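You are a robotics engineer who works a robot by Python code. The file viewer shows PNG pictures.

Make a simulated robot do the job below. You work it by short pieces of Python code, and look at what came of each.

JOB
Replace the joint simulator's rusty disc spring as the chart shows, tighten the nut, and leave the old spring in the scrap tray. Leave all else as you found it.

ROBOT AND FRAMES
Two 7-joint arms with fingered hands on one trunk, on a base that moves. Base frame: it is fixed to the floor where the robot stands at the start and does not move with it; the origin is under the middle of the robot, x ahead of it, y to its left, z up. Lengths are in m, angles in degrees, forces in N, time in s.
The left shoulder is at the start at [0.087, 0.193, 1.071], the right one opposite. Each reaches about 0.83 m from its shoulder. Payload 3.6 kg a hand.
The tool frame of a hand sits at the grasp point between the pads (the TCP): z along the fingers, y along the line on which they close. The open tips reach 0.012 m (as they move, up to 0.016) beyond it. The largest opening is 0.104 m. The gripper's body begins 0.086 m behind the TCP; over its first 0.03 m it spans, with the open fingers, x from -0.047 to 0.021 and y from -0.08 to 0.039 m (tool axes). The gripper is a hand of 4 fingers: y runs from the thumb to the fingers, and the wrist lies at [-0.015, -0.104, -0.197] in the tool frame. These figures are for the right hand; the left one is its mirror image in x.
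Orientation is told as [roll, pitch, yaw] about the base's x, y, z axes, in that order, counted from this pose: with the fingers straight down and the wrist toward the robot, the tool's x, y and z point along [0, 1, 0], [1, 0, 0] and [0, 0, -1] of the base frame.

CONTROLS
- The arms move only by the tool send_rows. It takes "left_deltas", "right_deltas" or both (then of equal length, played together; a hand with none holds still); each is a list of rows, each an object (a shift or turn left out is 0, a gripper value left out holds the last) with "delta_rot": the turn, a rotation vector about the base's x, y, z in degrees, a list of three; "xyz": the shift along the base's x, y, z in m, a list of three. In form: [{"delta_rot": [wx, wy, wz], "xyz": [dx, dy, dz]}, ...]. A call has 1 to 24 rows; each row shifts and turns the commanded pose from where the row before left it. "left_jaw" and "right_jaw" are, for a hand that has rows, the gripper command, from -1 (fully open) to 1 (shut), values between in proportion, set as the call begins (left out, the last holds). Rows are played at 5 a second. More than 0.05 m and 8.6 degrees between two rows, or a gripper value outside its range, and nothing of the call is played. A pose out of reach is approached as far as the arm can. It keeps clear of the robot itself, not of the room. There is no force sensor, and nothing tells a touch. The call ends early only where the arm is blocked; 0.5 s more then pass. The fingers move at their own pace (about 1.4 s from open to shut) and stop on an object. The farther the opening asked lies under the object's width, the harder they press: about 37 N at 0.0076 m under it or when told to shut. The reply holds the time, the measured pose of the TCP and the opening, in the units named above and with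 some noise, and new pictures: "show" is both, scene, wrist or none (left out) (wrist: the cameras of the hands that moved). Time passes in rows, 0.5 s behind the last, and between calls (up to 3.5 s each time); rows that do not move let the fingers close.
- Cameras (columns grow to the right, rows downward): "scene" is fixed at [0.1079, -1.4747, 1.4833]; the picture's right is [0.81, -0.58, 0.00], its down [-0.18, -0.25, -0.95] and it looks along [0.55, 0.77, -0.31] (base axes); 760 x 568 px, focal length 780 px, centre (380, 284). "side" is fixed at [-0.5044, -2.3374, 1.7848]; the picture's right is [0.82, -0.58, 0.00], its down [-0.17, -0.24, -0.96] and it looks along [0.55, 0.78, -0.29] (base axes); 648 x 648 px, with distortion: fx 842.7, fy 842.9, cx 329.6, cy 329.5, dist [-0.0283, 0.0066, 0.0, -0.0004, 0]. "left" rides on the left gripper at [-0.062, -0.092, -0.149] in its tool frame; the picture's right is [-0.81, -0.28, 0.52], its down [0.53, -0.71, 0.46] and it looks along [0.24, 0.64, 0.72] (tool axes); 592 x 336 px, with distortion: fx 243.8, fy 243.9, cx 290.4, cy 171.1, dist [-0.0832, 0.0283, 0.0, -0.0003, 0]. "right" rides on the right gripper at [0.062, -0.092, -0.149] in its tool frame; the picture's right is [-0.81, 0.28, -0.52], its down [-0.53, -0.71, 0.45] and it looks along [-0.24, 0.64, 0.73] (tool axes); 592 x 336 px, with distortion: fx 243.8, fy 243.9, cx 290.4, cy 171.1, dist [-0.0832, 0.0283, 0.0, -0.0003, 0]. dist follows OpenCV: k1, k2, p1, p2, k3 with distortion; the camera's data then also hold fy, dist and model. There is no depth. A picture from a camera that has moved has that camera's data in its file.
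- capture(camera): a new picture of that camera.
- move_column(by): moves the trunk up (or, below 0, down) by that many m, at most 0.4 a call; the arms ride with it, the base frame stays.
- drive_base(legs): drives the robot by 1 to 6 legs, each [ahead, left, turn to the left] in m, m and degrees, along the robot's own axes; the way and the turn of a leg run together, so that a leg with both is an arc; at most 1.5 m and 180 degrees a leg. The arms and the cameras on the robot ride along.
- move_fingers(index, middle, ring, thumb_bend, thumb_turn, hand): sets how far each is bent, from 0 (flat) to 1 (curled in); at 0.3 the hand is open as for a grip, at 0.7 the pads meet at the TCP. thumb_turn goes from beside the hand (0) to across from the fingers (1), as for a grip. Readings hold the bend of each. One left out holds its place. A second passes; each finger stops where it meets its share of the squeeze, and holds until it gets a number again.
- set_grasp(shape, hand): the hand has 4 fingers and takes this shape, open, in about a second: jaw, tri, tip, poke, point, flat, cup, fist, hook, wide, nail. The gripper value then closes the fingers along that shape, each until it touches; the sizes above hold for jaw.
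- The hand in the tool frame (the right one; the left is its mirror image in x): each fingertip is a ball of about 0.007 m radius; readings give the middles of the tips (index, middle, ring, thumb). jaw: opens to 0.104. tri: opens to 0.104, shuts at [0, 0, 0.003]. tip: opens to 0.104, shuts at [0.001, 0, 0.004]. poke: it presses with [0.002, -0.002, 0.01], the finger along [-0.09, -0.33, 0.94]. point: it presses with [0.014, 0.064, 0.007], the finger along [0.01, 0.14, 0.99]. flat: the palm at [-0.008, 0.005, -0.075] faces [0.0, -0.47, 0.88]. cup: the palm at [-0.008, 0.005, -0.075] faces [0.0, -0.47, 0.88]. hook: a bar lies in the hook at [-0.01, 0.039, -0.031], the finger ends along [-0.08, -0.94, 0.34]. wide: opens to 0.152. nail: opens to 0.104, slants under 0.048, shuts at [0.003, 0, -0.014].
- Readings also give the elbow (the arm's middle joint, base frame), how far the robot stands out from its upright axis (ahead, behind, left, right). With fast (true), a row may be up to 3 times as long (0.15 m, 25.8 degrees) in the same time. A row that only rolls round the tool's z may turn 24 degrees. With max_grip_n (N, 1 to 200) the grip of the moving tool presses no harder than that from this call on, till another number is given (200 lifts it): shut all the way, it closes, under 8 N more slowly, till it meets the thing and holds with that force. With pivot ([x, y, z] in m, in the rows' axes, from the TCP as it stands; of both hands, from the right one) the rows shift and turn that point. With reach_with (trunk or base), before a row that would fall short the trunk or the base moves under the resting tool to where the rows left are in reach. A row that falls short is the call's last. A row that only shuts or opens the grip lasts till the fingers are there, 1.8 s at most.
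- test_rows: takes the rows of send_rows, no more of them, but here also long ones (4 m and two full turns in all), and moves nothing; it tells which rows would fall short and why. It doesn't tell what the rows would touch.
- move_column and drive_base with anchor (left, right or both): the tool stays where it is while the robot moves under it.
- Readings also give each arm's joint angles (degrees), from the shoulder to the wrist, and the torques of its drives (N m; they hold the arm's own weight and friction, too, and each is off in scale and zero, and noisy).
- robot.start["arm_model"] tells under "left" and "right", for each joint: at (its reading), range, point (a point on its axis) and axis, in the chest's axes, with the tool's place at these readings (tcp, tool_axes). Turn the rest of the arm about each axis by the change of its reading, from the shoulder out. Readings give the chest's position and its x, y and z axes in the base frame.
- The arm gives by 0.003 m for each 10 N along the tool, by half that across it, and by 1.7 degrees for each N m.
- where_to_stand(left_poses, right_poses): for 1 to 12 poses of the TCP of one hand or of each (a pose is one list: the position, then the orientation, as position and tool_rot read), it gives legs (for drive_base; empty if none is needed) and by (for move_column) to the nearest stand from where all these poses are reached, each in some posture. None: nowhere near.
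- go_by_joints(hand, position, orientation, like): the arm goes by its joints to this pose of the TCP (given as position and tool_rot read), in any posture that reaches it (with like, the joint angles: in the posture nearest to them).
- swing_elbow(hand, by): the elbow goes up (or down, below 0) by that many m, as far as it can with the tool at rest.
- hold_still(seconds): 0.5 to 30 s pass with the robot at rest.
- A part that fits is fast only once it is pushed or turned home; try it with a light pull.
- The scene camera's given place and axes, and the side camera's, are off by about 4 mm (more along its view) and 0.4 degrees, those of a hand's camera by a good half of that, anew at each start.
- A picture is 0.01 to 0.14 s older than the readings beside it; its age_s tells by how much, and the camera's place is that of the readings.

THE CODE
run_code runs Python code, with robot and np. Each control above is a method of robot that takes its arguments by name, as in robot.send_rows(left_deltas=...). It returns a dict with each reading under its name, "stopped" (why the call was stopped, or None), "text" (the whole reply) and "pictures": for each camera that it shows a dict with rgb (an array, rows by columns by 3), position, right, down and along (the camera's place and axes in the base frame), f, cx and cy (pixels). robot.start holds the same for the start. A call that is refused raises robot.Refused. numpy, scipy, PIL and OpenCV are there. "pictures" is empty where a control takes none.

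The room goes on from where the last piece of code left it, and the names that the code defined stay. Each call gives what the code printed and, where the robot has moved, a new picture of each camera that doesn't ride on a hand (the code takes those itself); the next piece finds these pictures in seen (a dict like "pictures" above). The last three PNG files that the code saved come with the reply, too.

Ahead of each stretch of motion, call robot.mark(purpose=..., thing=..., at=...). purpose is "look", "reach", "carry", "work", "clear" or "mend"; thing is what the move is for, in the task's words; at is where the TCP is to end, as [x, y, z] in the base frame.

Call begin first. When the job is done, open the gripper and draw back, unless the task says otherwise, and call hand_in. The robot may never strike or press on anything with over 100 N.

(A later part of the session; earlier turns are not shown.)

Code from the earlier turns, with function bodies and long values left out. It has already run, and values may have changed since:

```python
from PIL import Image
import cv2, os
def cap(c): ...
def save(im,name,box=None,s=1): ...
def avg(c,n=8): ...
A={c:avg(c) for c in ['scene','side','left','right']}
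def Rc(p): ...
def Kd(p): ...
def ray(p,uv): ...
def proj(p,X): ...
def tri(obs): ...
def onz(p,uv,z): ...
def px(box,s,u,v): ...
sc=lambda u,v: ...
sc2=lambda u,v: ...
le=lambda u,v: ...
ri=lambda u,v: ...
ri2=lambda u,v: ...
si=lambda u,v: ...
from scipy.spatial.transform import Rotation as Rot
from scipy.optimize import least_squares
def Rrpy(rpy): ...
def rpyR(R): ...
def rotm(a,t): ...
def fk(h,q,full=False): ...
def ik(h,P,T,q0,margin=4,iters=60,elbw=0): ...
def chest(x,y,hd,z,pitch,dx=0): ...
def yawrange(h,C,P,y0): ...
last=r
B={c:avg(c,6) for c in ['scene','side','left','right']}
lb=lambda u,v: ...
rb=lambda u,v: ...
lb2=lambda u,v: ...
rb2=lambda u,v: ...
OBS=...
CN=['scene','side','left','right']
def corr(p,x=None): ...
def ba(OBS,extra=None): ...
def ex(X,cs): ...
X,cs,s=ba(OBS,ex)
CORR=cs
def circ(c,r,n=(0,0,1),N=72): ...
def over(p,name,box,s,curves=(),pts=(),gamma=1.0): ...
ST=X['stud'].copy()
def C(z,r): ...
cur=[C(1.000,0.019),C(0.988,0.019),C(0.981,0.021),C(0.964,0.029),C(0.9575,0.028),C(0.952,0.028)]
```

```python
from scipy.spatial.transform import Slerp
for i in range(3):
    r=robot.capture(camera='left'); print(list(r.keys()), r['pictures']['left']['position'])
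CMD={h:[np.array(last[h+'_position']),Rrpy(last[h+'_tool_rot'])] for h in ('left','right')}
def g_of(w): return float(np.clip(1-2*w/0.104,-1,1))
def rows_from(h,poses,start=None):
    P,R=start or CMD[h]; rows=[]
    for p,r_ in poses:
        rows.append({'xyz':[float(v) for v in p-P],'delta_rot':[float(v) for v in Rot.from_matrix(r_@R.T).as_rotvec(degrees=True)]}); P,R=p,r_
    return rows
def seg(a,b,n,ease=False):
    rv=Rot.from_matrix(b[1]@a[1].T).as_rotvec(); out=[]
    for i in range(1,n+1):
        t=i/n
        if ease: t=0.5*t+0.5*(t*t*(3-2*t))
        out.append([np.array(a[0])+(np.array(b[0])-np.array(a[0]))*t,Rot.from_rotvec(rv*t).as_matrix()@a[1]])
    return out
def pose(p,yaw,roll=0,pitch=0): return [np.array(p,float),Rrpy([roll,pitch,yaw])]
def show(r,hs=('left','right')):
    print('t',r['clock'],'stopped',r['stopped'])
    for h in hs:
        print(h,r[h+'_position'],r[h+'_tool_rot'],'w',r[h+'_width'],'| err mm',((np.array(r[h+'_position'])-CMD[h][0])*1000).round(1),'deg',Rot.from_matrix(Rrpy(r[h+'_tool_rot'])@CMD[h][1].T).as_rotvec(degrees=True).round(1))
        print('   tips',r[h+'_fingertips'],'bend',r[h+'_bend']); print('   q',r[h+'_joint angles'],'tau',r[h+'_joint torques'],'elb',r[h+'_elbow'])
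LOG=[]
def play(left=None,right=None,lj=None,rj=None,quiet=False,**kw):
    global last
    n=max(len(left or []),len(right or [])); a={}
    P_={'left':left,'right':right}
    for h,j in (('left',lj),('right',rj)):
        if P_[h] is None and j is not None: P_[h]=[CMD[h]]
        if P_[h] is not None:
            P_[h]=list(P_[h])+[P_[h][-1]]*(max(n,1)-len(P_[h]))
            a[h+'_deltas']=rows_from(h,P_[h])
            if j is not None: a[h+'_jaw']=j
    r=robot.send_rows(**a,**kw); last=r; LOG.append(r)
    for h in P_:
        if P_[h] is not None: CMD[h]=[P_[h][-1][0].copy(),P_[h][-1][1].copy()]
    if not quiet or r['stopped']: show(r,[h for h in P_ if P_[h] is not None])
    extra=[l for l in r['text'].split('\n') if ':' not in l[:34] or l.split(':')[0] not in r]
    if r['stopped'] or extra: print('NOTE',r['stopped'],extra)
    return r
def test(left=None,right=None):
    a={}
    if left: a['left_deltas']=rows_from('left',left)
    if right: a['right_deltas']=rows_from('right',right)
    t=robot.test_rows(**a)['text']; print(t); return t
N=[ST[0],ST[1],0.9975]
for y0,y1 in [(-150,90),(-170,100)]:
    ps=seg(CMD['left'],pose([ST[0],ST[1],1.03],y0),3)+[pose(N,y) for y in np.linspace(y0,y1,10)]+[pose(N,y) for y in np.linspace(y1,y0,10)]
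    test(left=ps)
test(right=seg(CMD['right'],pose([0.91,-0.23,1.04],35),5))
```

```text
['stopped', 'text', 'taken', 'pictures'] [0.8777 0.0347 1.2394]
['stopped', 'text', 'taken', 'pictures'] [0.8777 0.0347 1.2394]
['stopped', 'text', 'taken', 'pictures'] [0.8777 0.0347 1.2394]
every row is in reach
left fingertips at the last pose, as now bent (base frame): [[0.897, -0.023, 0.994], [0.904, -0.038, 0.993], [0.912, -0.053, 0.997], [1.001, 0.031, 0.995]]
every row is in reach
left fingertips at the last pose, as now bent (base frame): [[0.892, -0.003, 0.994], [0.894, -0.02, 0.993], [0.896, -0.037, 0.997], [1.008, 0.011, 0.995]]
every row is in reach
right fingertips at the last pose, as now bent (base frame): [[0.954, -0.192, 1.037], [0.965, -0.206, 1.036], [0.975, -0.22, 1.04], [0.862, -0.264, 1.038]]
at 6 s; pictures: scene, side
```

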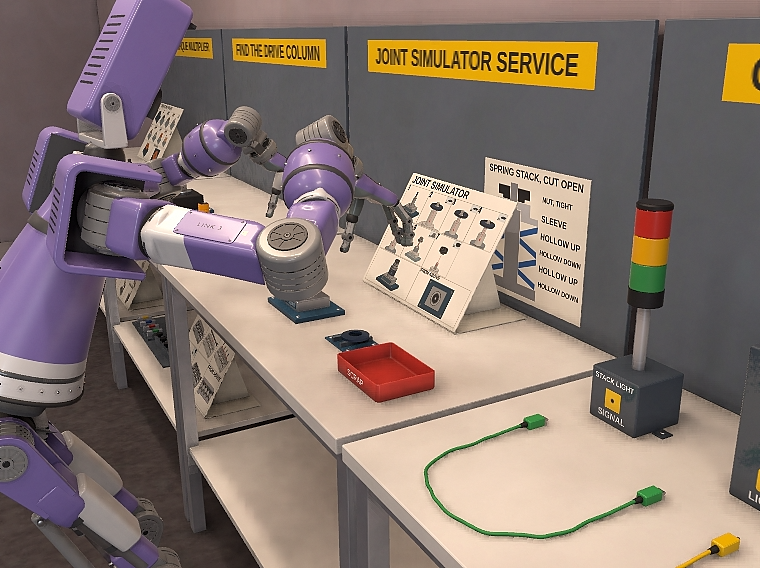

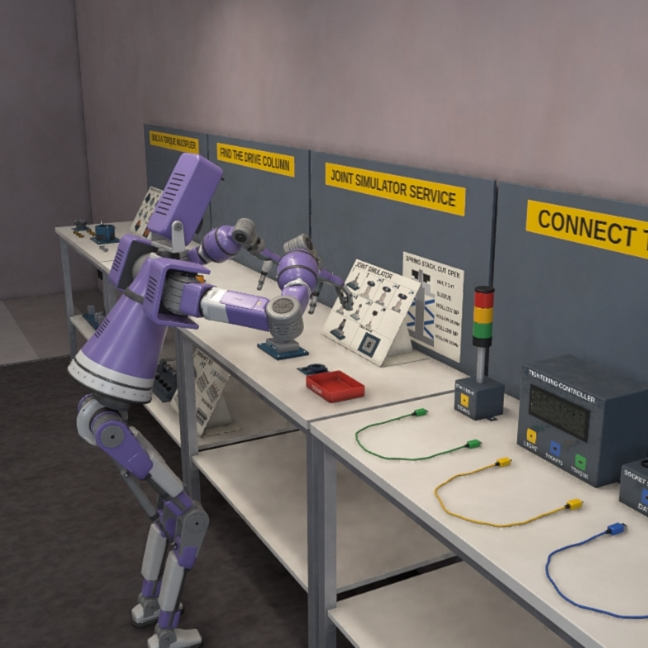

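```python
robot.mark(purpose='reach',thing='nut',at=[0.9493,0.0,0.9975])
r=robot.set_grasp(shape='tri',hand='left'); show(r,['left'])
L=seg(CMD['left'],pose([ST[0],ST[1],1.024],-160),23,ease=True)
# keep the height until the hand is over the stud
for i,p in enumerate(L):
    t=(i+1)/23; s=min(1,t/0.7); s=s*s*(3-2*s)
    p[0][:2]=CMD['left'][0][:2]+(ST[:2]-CMD['left'][0][:2])*s
    p[0][2]=CMD['left'][0][2]+(1.024-CMD['left'][0][2])*(t*t*(3-2*t))
Rr=seg(CMD['right'],pose([0.91,-0.23,1.01],35),14,ease=True)
print(max(np.linalg.norm(x['delta_rot']) for x in rows_from('left',L)))
r=play(left=L,right=Rr,lj=g_of(0.062))
Cc={c:avg(c,4) for c in ['scene','left','right']}
for c in Cc: Cc[c]['name']=c
cur=[C(0.9995,0.0185),C(1.0028,0.0055),C(0.964,0.029)]
def tips(h,r=None):
    r=r or last; return np.array(r[h+'_position'])+np.array(r[h+'_fingertips'])@Rrpy(r[h+'_tool_rot']).T
over(Cc['left'],'l.png',(200,100,420,336),5,cur,tips('left'),gamma=0.8)
over(Cc['right'],'r.png',(0,0,592,336),2,cur,tips('left'),gamma=0.8)
```

```text
t 6.6 stopped None
left [0.9763, 0.0833, 1.0904] [-0.1, 0.0, -7.7] w 0.1021 | err mm [0.  0.1 0.1] deg [0. 0. 0.]
   tips [[-0.0091, 0.0579, 0.0033], [0.0085, 0.0587, 0.0047], [0.0254, -0.006, -0.0516], [0.0001, -0.0593, 0.0017]] bend [0.31, 0.3, 0.92, 0.3, 0.97]
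   q [92.6, 52.9, -45.9, 117.0, 58.3, -96.6, 48.8] tau [11.33, 1.65, 6.63, 1.42, -0.48, 0.53, -0.01] elb [0.7482, 0.3303, 1.1478]
8.274045131163012
t 11.7 stopped None
left [0.9487, -0.0002, 1.0244] [0.1, -0.1, -160.0] w 0.0618 | err mm [-0.6 -0.2  0.4] deg [-0.1  0.1  0. ]
   tips [[-0.009, 0.0377, 0.0044], [0.0089, 0.0379, 0.004], [0.0249, -0.0079, -0.055], [0.0003, -0.0386, 0.0029]] bend [0.46, 0.46, 0.95, 0.46, 0.99]
   q [109.2, 26.3, -76.6, 63.0, 116.3, -111.9, -107.4] tau [16.03, 0.53, 6.44, 1.87, 0.7, -0.54, 0.03] elb [0.8283, 0.1942, 1.1861]
right [0.9086, -0.2321, 1.0091] [-0.2, -0.1, 34.8] w 0.1036 | err mm [-1.4 -2.1 -0.9] deg [-0.1 -0.2 -0.2]
   tips [[0.006, 0.0583, 0.0028], [-0.0116, 0.0589, 0.0038], [-0.0275, 0.0585, -0.0002], [0.0004, -0.0595, 0.0021]] bend [0.3, 0.3, 0.3, 0.3, 0.97]
   q [87.2, 49.6, -56.4, 116.8, -111.9, 72.8, -162.3] tau [13.58, 3.12, 6.61, 1.82, 0.03, -0.57, -0.08] elb [0.6417, -0.5035, 1.123]
NOTE None ["left joints allow a turn about the tool's z of: [70.0, -280.0]", "right joints allow a turn about the tool's z of: [340.0, 0.0]"]
at 12 s; pictures: scene, side, l.png, r.png
```

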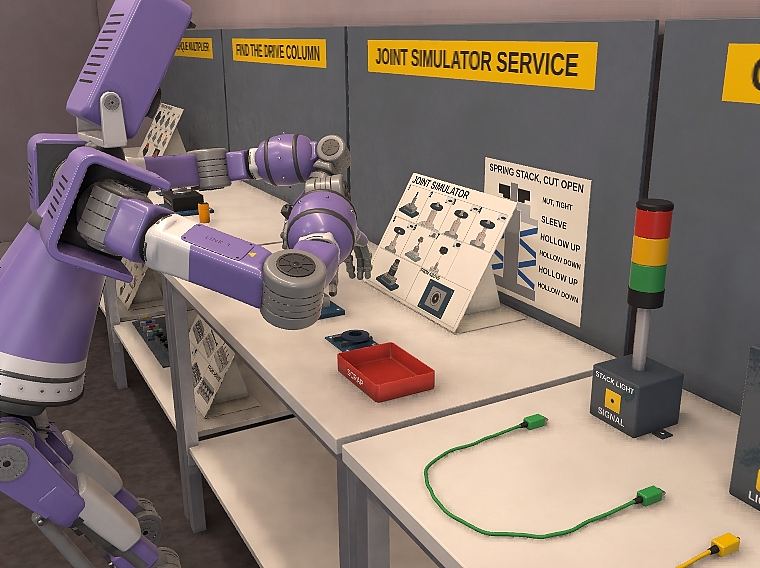

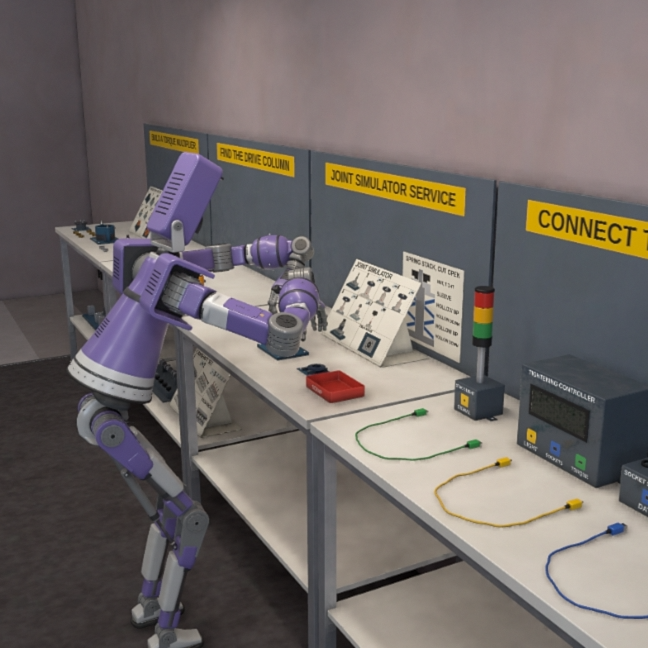

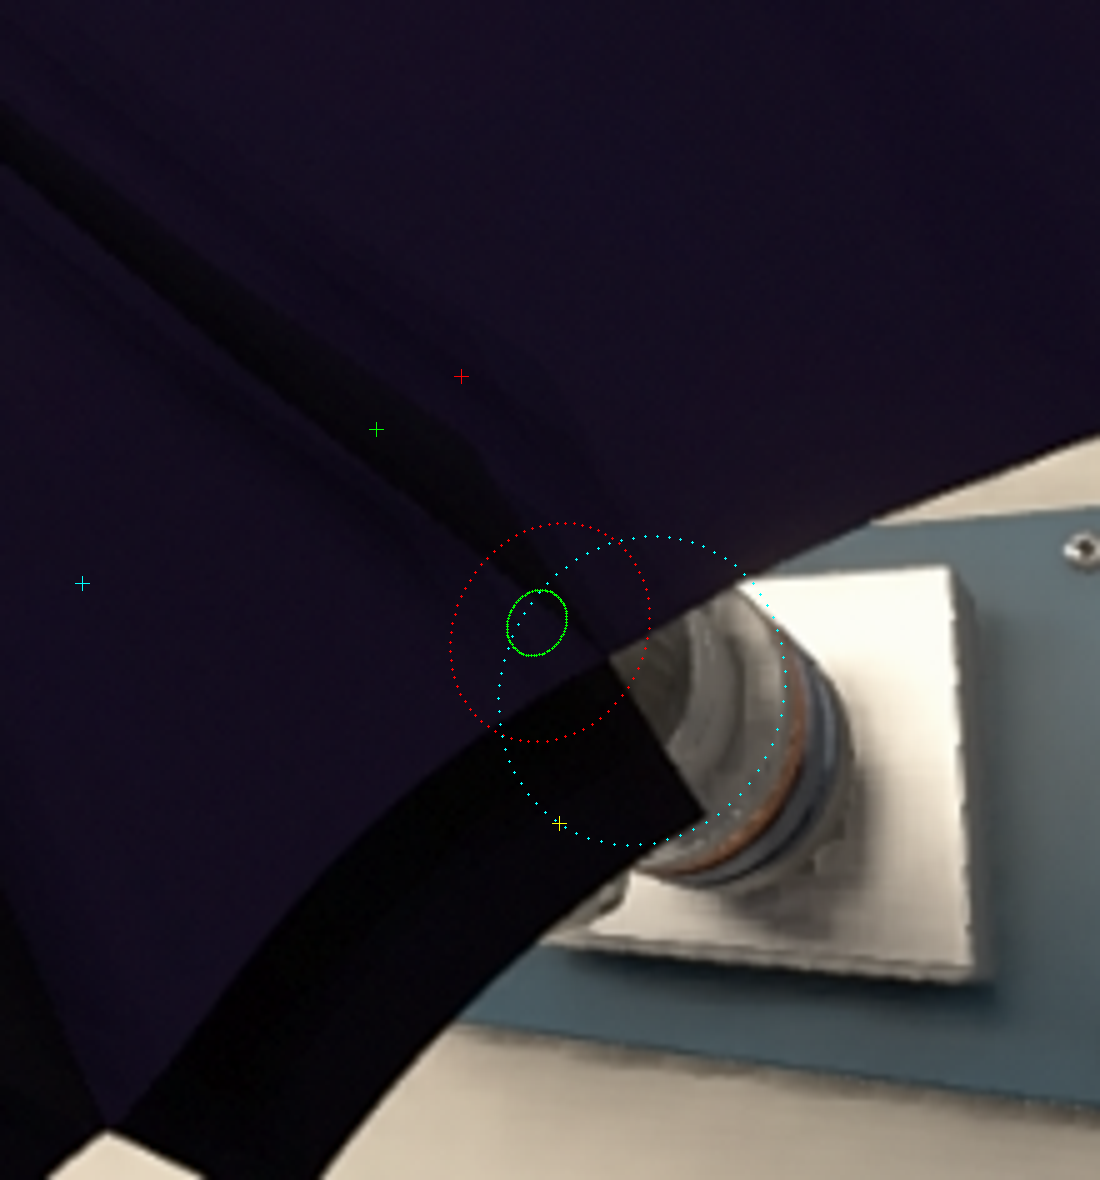

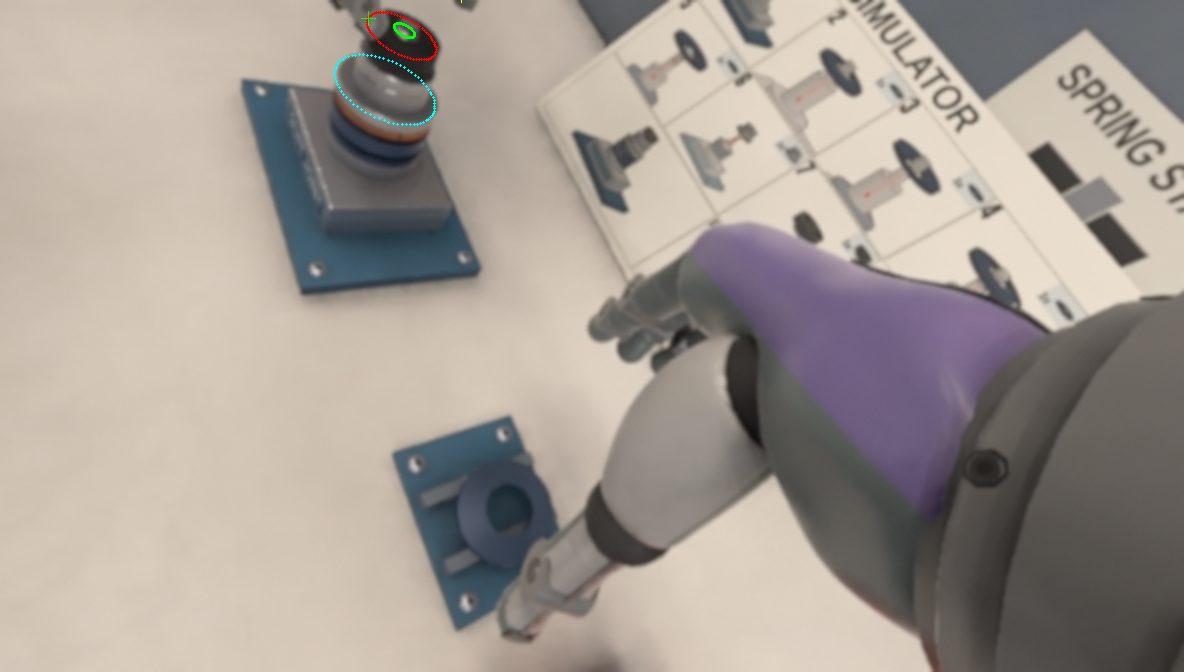

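```python
r=play(left=seg(CMD['left'],pose([ST[0]+0.0003,ST[1],0.9972],-160),4,ease=True))
def look(cs=('left','right'),n=4):
    D={c:avg(c,n) for c in cs}
    for c in D: D[c]['name']=c
    return D
D0=look()
over(D0['right'],'r0.png',(150,0,250,90),11,cur[:2],tips('left'),gamma=0.7)
r=play(lj=1.0)
D1=look()
over(D1['right'],'r1.png',(150,0,250,90),11,cur[:2],tips('left'),gamma=0.7)
save(D1['left'],'l.png',None,2)
```

```text
t 12.8 stopped None
left [0.9503, -0.0002, 0.9985] [0.1, -0.1, -159.9] w 0.0618 | err mm [ 0.7 -0.2  1.3] deg [-0.1  0.1  0.1]
   tips [[-0.009, 0.0377, 0.0044], [0.0089, 0.0379, 0.004], [0.0249, -0.0079, -0.055], [0.0003, -0.0386, 0.0029]] bend [0.46, 0.46, 0.95, 0.46, 0.99]
   q [109.7, 26.9, -82.3, 63.0, 118.1, -107.7, -110.2] tau [15.31, 0.43, 6.3, 1.55, 0.73, -0.45, 0.04] elb [0.8202, 0.1999, 1.1823]
NOTE None ["left joints allow a turn about the tool's z of: [70.0, -260.0]"]
t 14.9 stopped None
left [0.951, 0.0006, 0.9978] [0.1, 0.0, -159.9] w 0.0245 | err mm [1.4 0.6 0.6] deg [-0.1 -0.   0.1]
   tips [[-0.0096, 0.0202, 0.004], [0.0111, 0.0217, 0.0038], [0.0249, -0.0072, -0.0606], [-0.0005, -0.022, 0.0031]] bend [0.6, 0.59, 0.99, 0.58, 1.0]
   q [109.6, 27.0, -82.3, 63.1, 118.0, -107.8, -110.2] tau [16.35, -0.57, 6.63, 1.21, 0.79, 0.09, -0.06] elb [0.8202, 0.1999, 1.1823]
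NOTE None ["left joints allow a turn about the tool's z of: [70.0, -260.0]"]
at 15 s; pictures: scene, side, r0.png, r1.png, l.png
```

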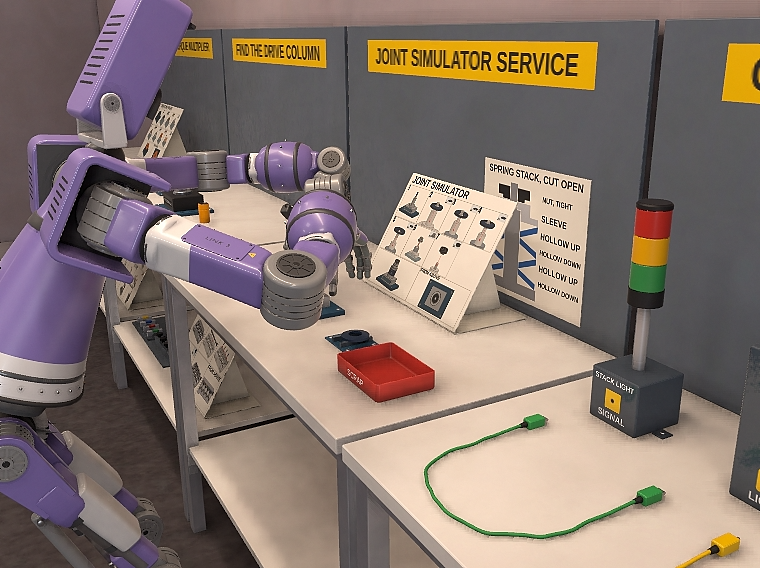

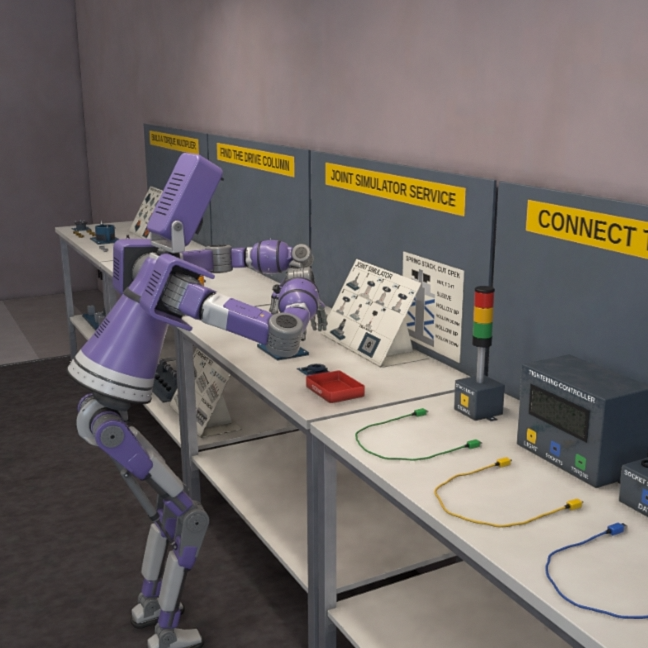

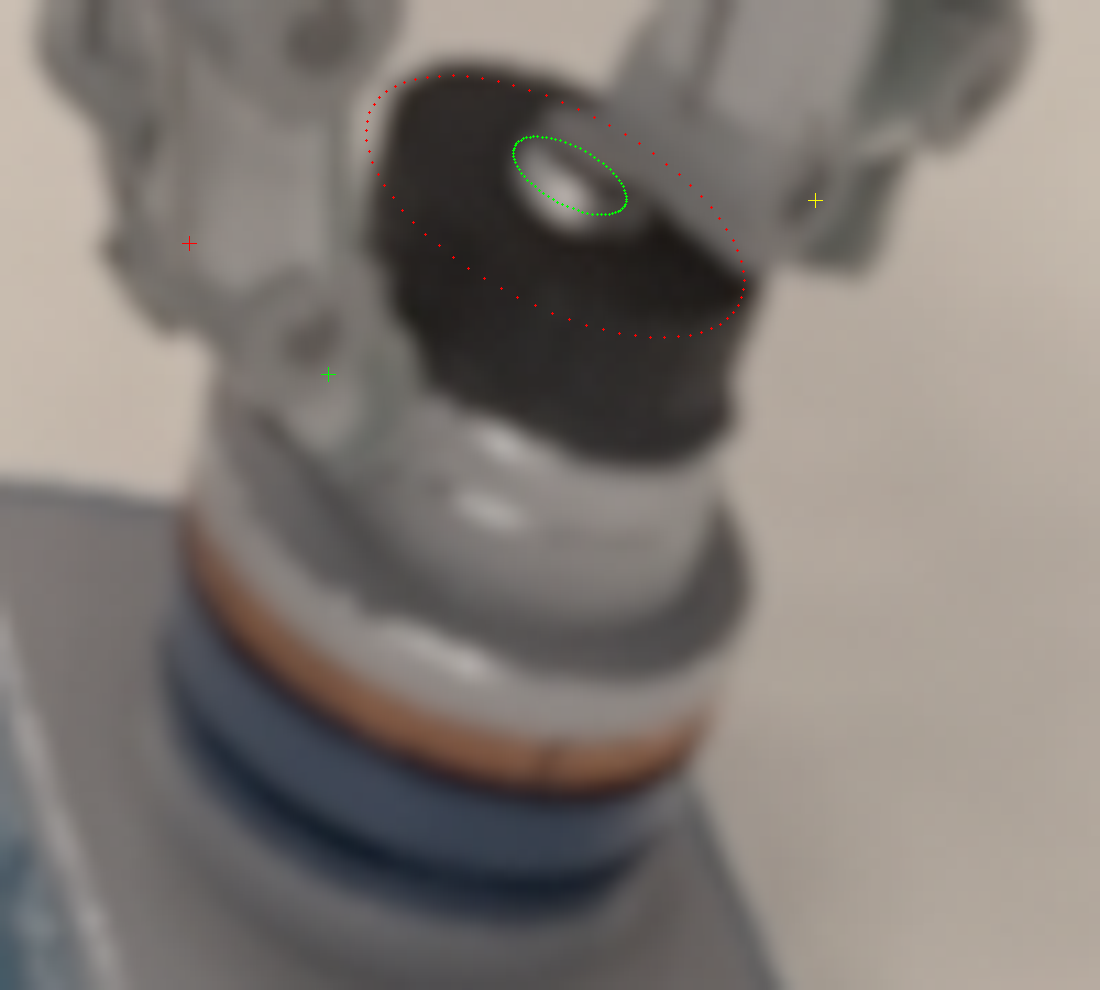

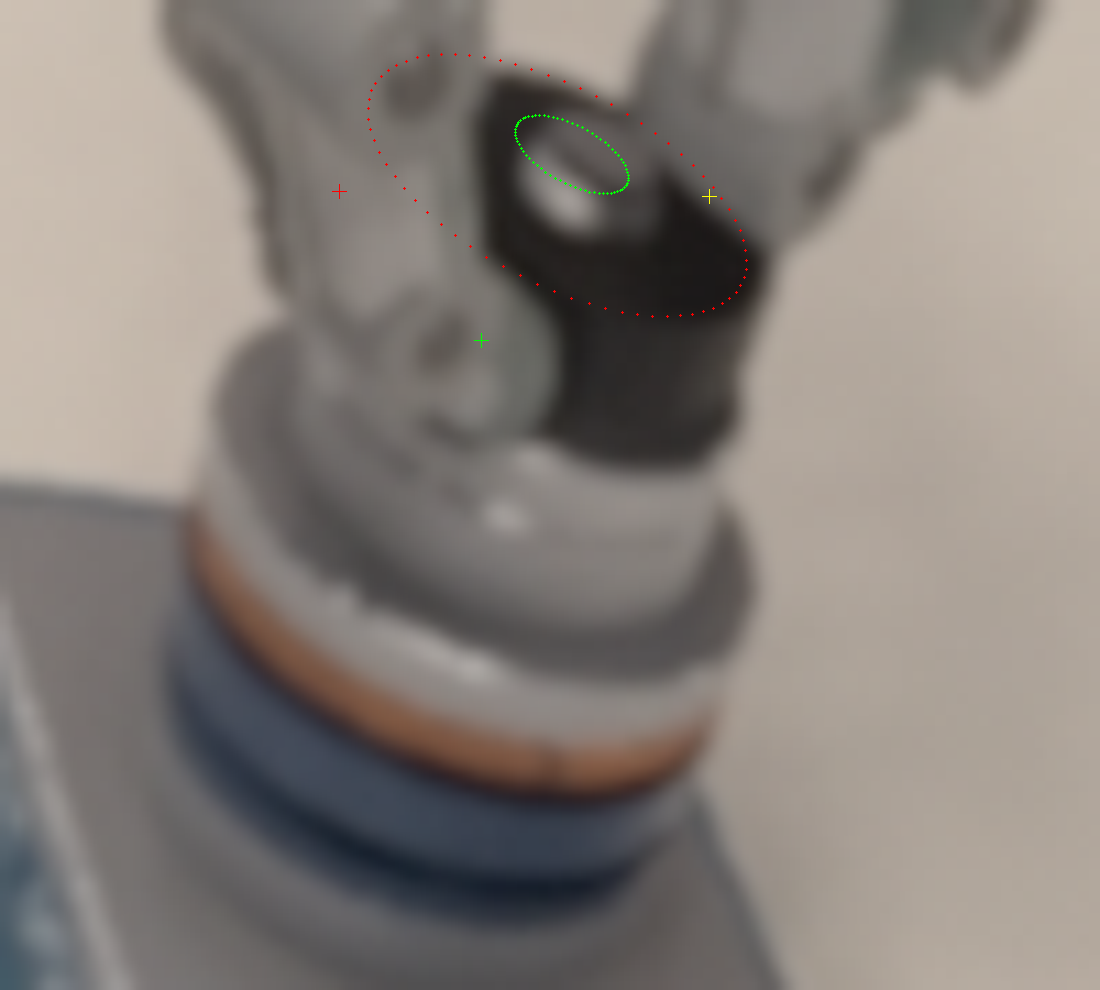

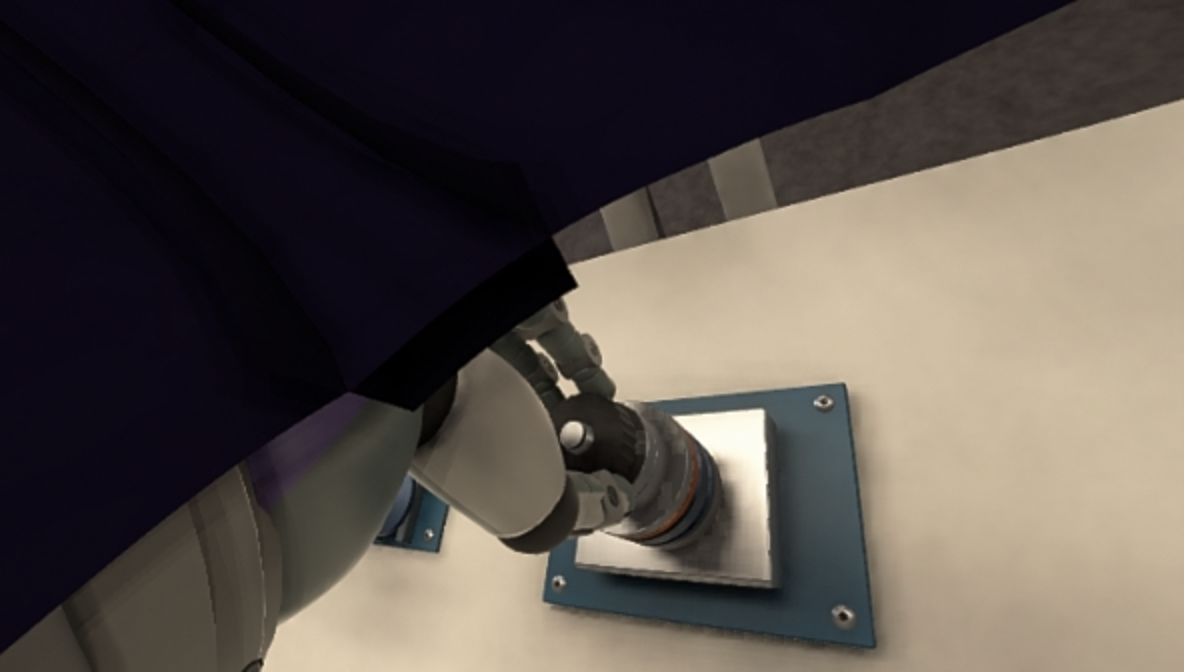

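```python
over(D1['left'],'l.png',(255,170,375,285),10,cur[:2]+[C(0.989,0.0185)],tips('left'),gamma=0.6)
save(255*(D1['left']['rgb']/255)**0.6,'l2.png',(255,170,375,285),10)
print(last['text'])
```

```text
clock: 14.9
left_position: [0.951, 0.0006, 0.9978]
left_tool_rot: [0.1, 0.0, -159.9]
left_width: 0.0245
left_shape: tri
left_bend: [0.6, 0.59, 0.99, 0.58, 1.0]
left_fingertips: [[-0.0096, 0.0202, 0.004], [0.0111, 0.0217, 0.0038], [0.0249, -0.0072, -0.0606], [-0.0005, -0.022, 0.0031]]
left_joint angles: [109.6, 27.0, -82.3, 63.1, 118.0, -107.8, -110.2]
left_joint torques: [16.35, -0.57, 6.63, 1.21, 0.79, 0.09, -0.06]
left_elbow: [0.8202, 0.1999, 1.1823]
right_position: [0.9087, -0.2319, 1.0106]
right_tool_rot: [-0.3, -0.2, 34.8]
right_width: 0.1036
right_shape: jaw
right_bend: [0.3, 0.3, 0.3, 0.3, 0.97]
right_fingertips: [[0.006, 0.0583, 0.0028], [-0.0116, 0.0589, 0.0038], [-0.0275, 0.0585, -0.0002], [0.0004, -0.0595, 0.0021]]
right_joint angles: [87.6, 49.6, -56.2, 116.9, -111.7, 73.1, -162.2]
right_joint torques: [13.54, 2.84, 5.87, 1.45, -0.06, -0.58, 0.0]
right_elbow: [0.6405, -0.5055, 1.1215]
left joints allow a turn about the tool's z of: [70.0, -260.0]
trunk travel left (down, up): [-0.437, 0.099]
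robot x, y, heading: [0.4338, -0.0581, -7.5]
stands out: [0.664, 0.26, 0.379, 0.489]
chest position: [0.4776, -0.0634, 1.2149]
chest axes: [[0.9003, -0.1211, -0.4182], [0.1332, 0.9911, -0.0003], [0.4145, -0.0554, 0.9084]]
at 15 s; pictures: l.png, l2.png
```

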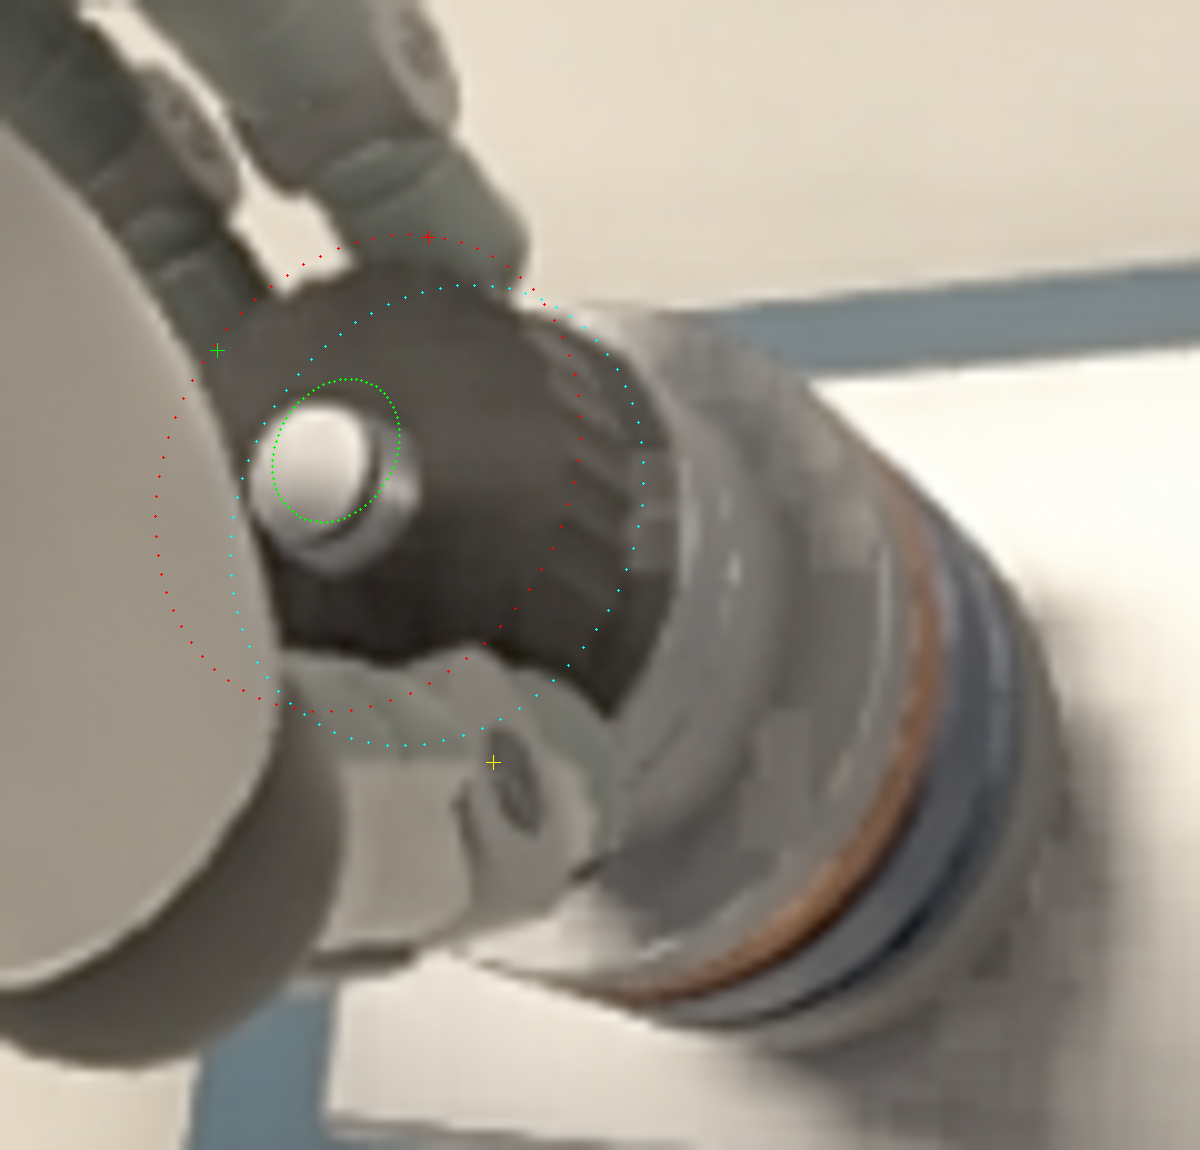

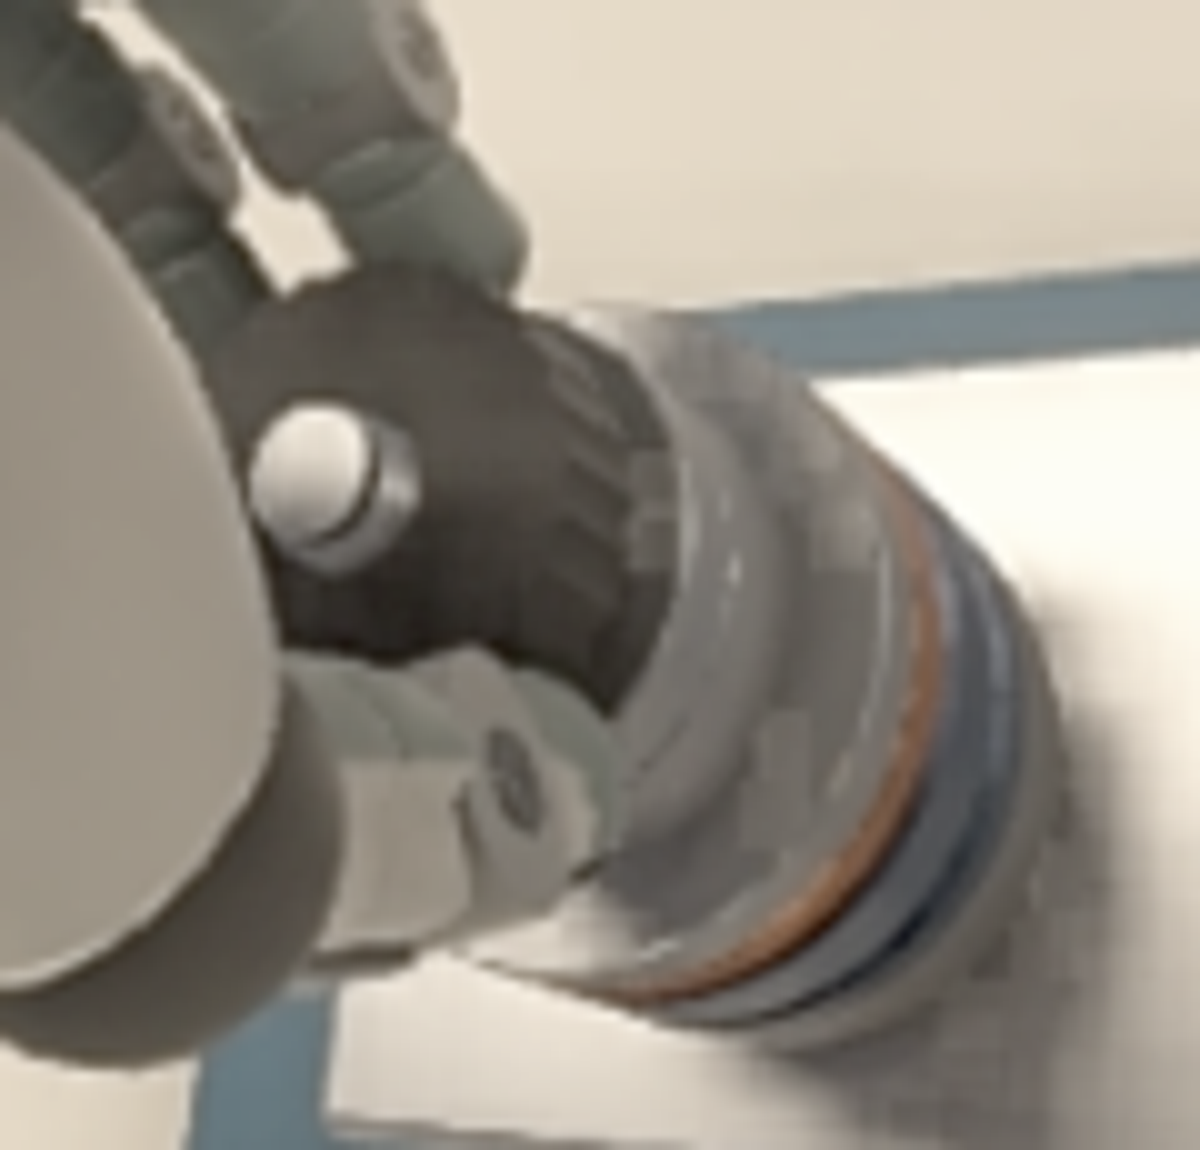

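```python
robot.mark(purpose='work',thing='nut',at=[0.9496,0.0,0.999])
AX=np.array([ST[0]+0.0003,ST[1]])
def turn(y0,y1,z0,z1,step=10.5,ax=None):
    ax=AX if ax is None else ax
    n=int(np.ceil(abs(y1-y0)/step)); n=min(24,n+1)
    w=np.ones(n); 
    if n>3: w[0]=w[-1]=0.55
    t=np.cumsum(w)/w.sum()
    return [pose([ax[0],ax[1],z0+(z1-z0)*s],y0+(y1-y0)*s) for s in t]
r=play(left=turn(-160,-70,0.9972,0.9977,8))
D2=look()
def dual(D,name='d.png',cur=()):
    a=over(D['left'],None,(255,170,375,285),7,cur,gamma=0.6); b=over(D['right'],None,(155,0,245,81),10,cur,gamma=0.6)
    H=max(a.shape[0],b.shape[0]); o=np.zeros((H,a.shape[1]+b.shape[1],3),'uint8'); o[:a.shape[0],:a.shape[1]]=a; o[:b.shape[0],a.shape[1]:]=b
    Image.fromarray(o).save(name)
dual(D1,'d1.png'); dual(D2,'d2.png')
```

```text
t 18.0 stopped None
left [0.9507, 0.0, 0.9979] [0.2, 0.1, -70.0] w 0.0229 | err mm [1.1 0.  0.2] deg [ 0.2 -0.2 -0. ]
   tips [[-0.0095, 0.0205, 0.004], [0.0107, 0.0198, 0.0028], [0.0248, -0.0043, -0.0659], [-0.007, -0.0223, 0.0023]] bend [0.59, 0.61, 1.0, 0.58, 0.98]
   q [109.9, 54.9, -85.7, 106.0, 95.6, -54.9, -13.9] tau [11.43, -0.63, 7.06, 1.22, 0.46, 0.82, 0.03] elb [0.7546, 0.3326, 1.1931]
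NOTE None ["left joints allow a turn about the tool's z of: [160.0, -170.0]"]
at 18 s; pictures: scene, side, d1.png, d2.png
```

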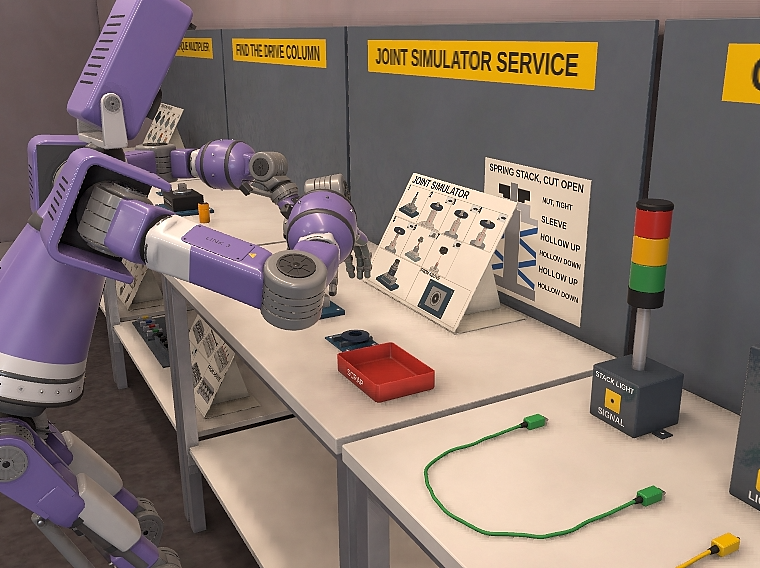

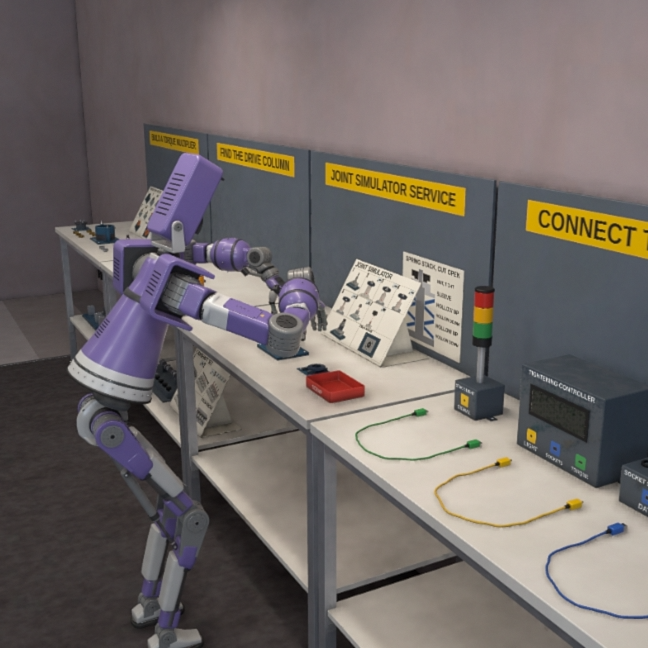

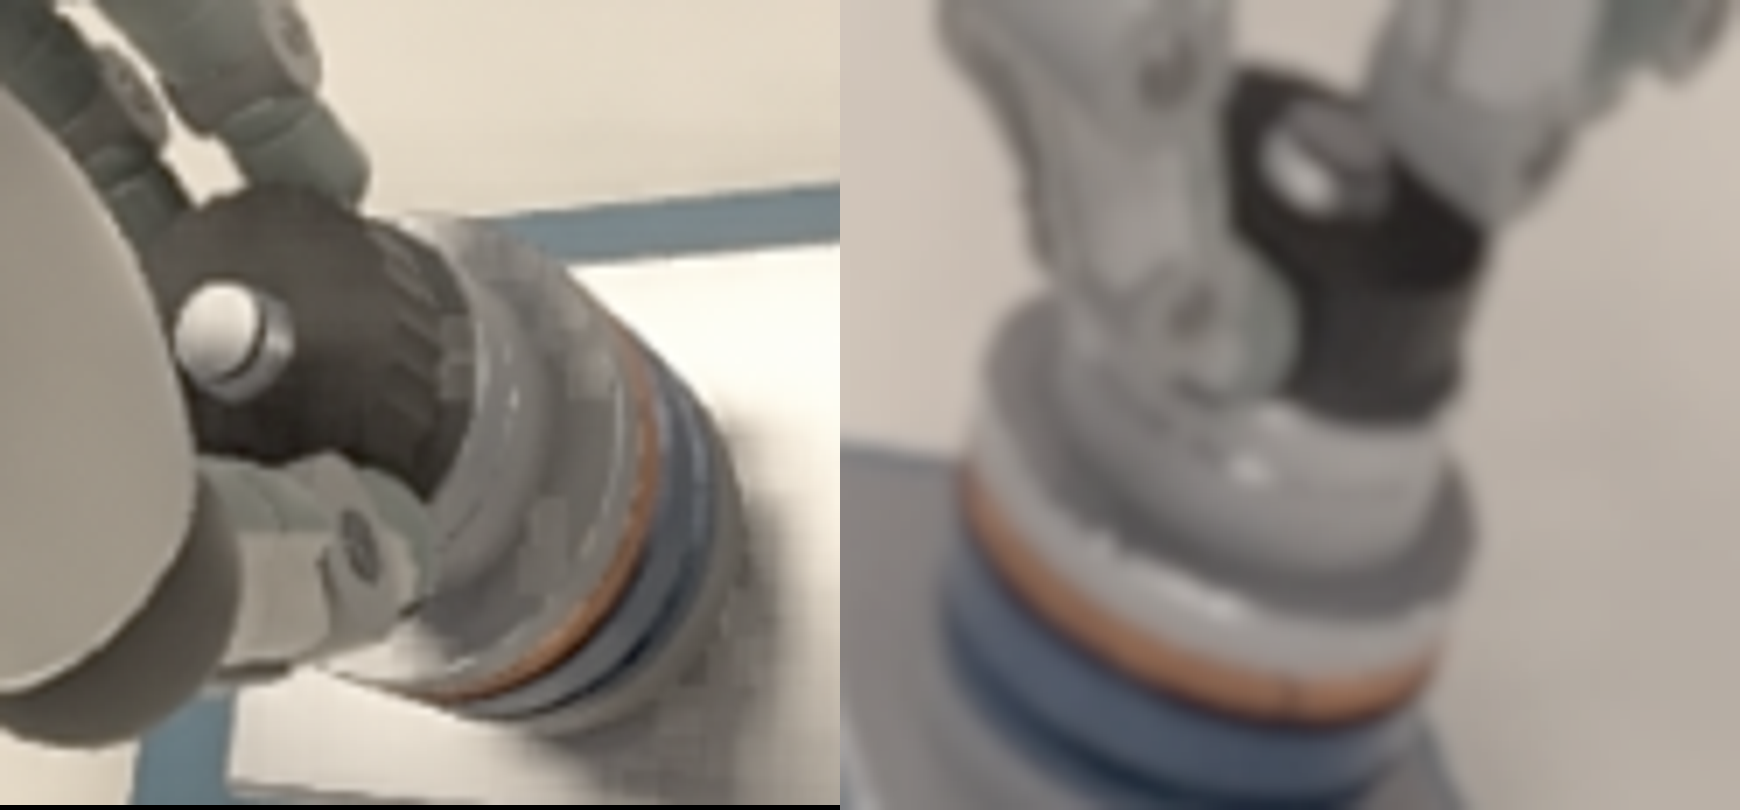

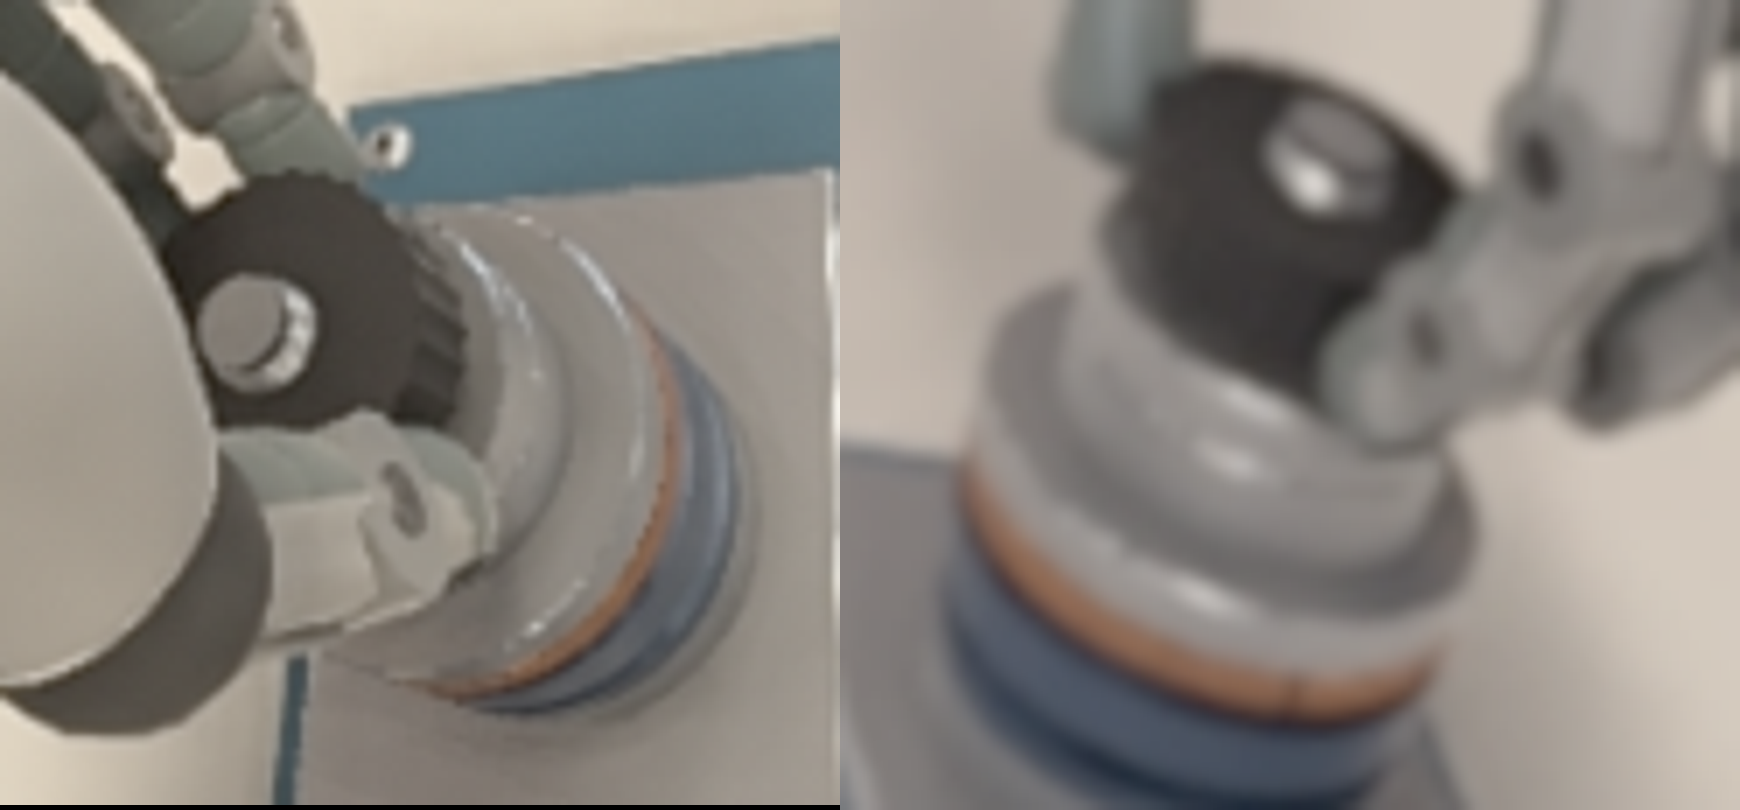

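```python
OBS['stud']+= [(D1['left'],px((255,170),10,310,470)),(D2['left'],px((255,170),7,238,323)),(D2['right'],px((155,0),10,1335-840,130))]
for p,uv in OBS['stud']:
    print(p['name'],onz(corr(p),uv,1.0028).round(4))
print(tri([(corr(p),uv) for p,uv in OBS['stud'] if p['name']=='left']))
save(D2['left'],'l.png',None,2)
```

```text
scene [0.949  0.0002 1.0028]
right [0.9483 0.0006 1.0028]
side [ 0.9488 -0.0028  1.0028]
left [0.9494 0.     1.0028]
left [ 0.9505 -0.0022  1.0028]
left [ 0.9515 -0.0012  1.0028]
right [0.9533 0.0026 1.0028]
(array([ 0.95034327, -0.00067867,  1.0037779 ]), [array([-0.2, -1.5]), array([ 1., -1.]), array([0.6, 0. ])])
at 18 s; pictures: l.png
```

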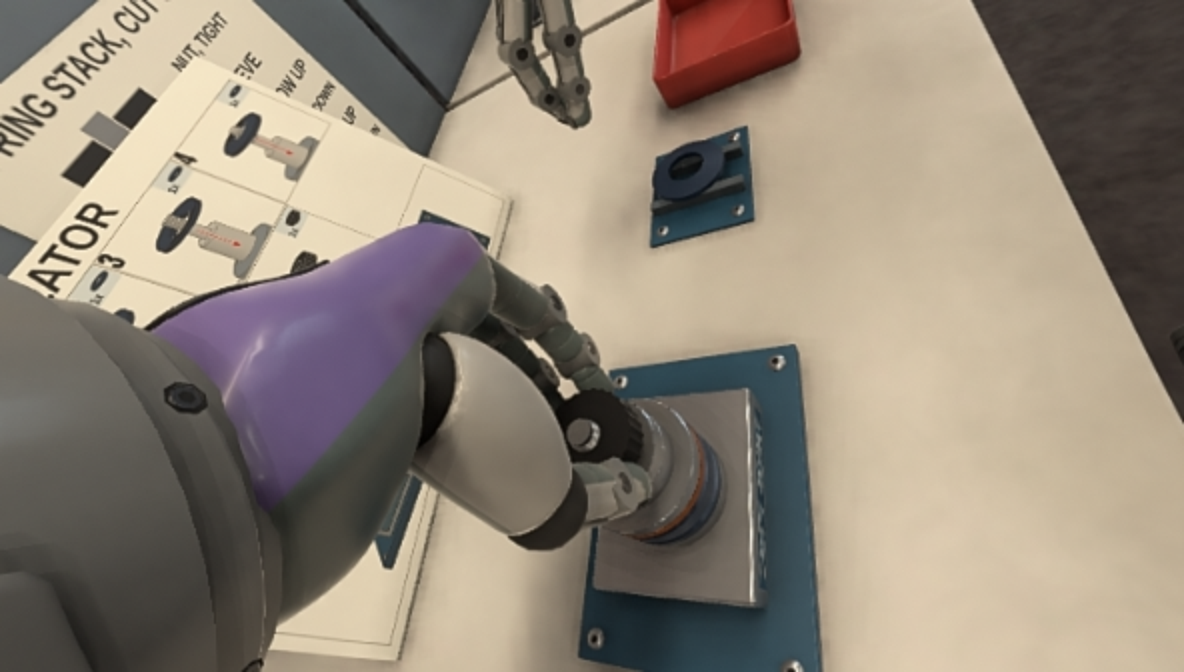

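```python
AX0=AX.copy(); AX=AX0+np.array([-0.0006,-0.0012])
T=turn(-70,80,0.9977,0.9992,10.5)
for i,p in enumerate(T[:3]): p[0][:2]=AX0+(AX-AX0)*(i+1)/3
r=play(left=T,lj=1.0,max_grip_n=20,fast=True)
D3=look(); dual(D3,'d3.png')
save(D3['right'],'r.png',None,2)
```

```text
t 21.7 stopped None
left [0.9514, 0.0002, 0.9988] [0.1, -0.4, 80.2] w 0.0275 | err mm [ 2.4  1.4 -0.4] deg [0.4 0.  0.2]
   tips [[-0.0092, 0.0203, 0.0042], [0.0086, 0.0208, 0.004], [0.0248, -0.0043, -0.0659], [-0.0009, -0.0246, 0.0033]] bend [0.6, 0.59, 1.0, 0.57, 1.0]
   q [130.3, 19.0, -112.5, 92.6, 89.8, -107.0, 156.5] tau [13.91, -0.13, 6.87, 0.17, 0.39, -0.46, -0.06] elb [0.8264, 0.1612, 1.2737]
NOTE None ["left joints allow a turn about the tool's z of: [310.0, -40.0]"]
at 22 s; pictures: scene, side, d3.png, r.png
```

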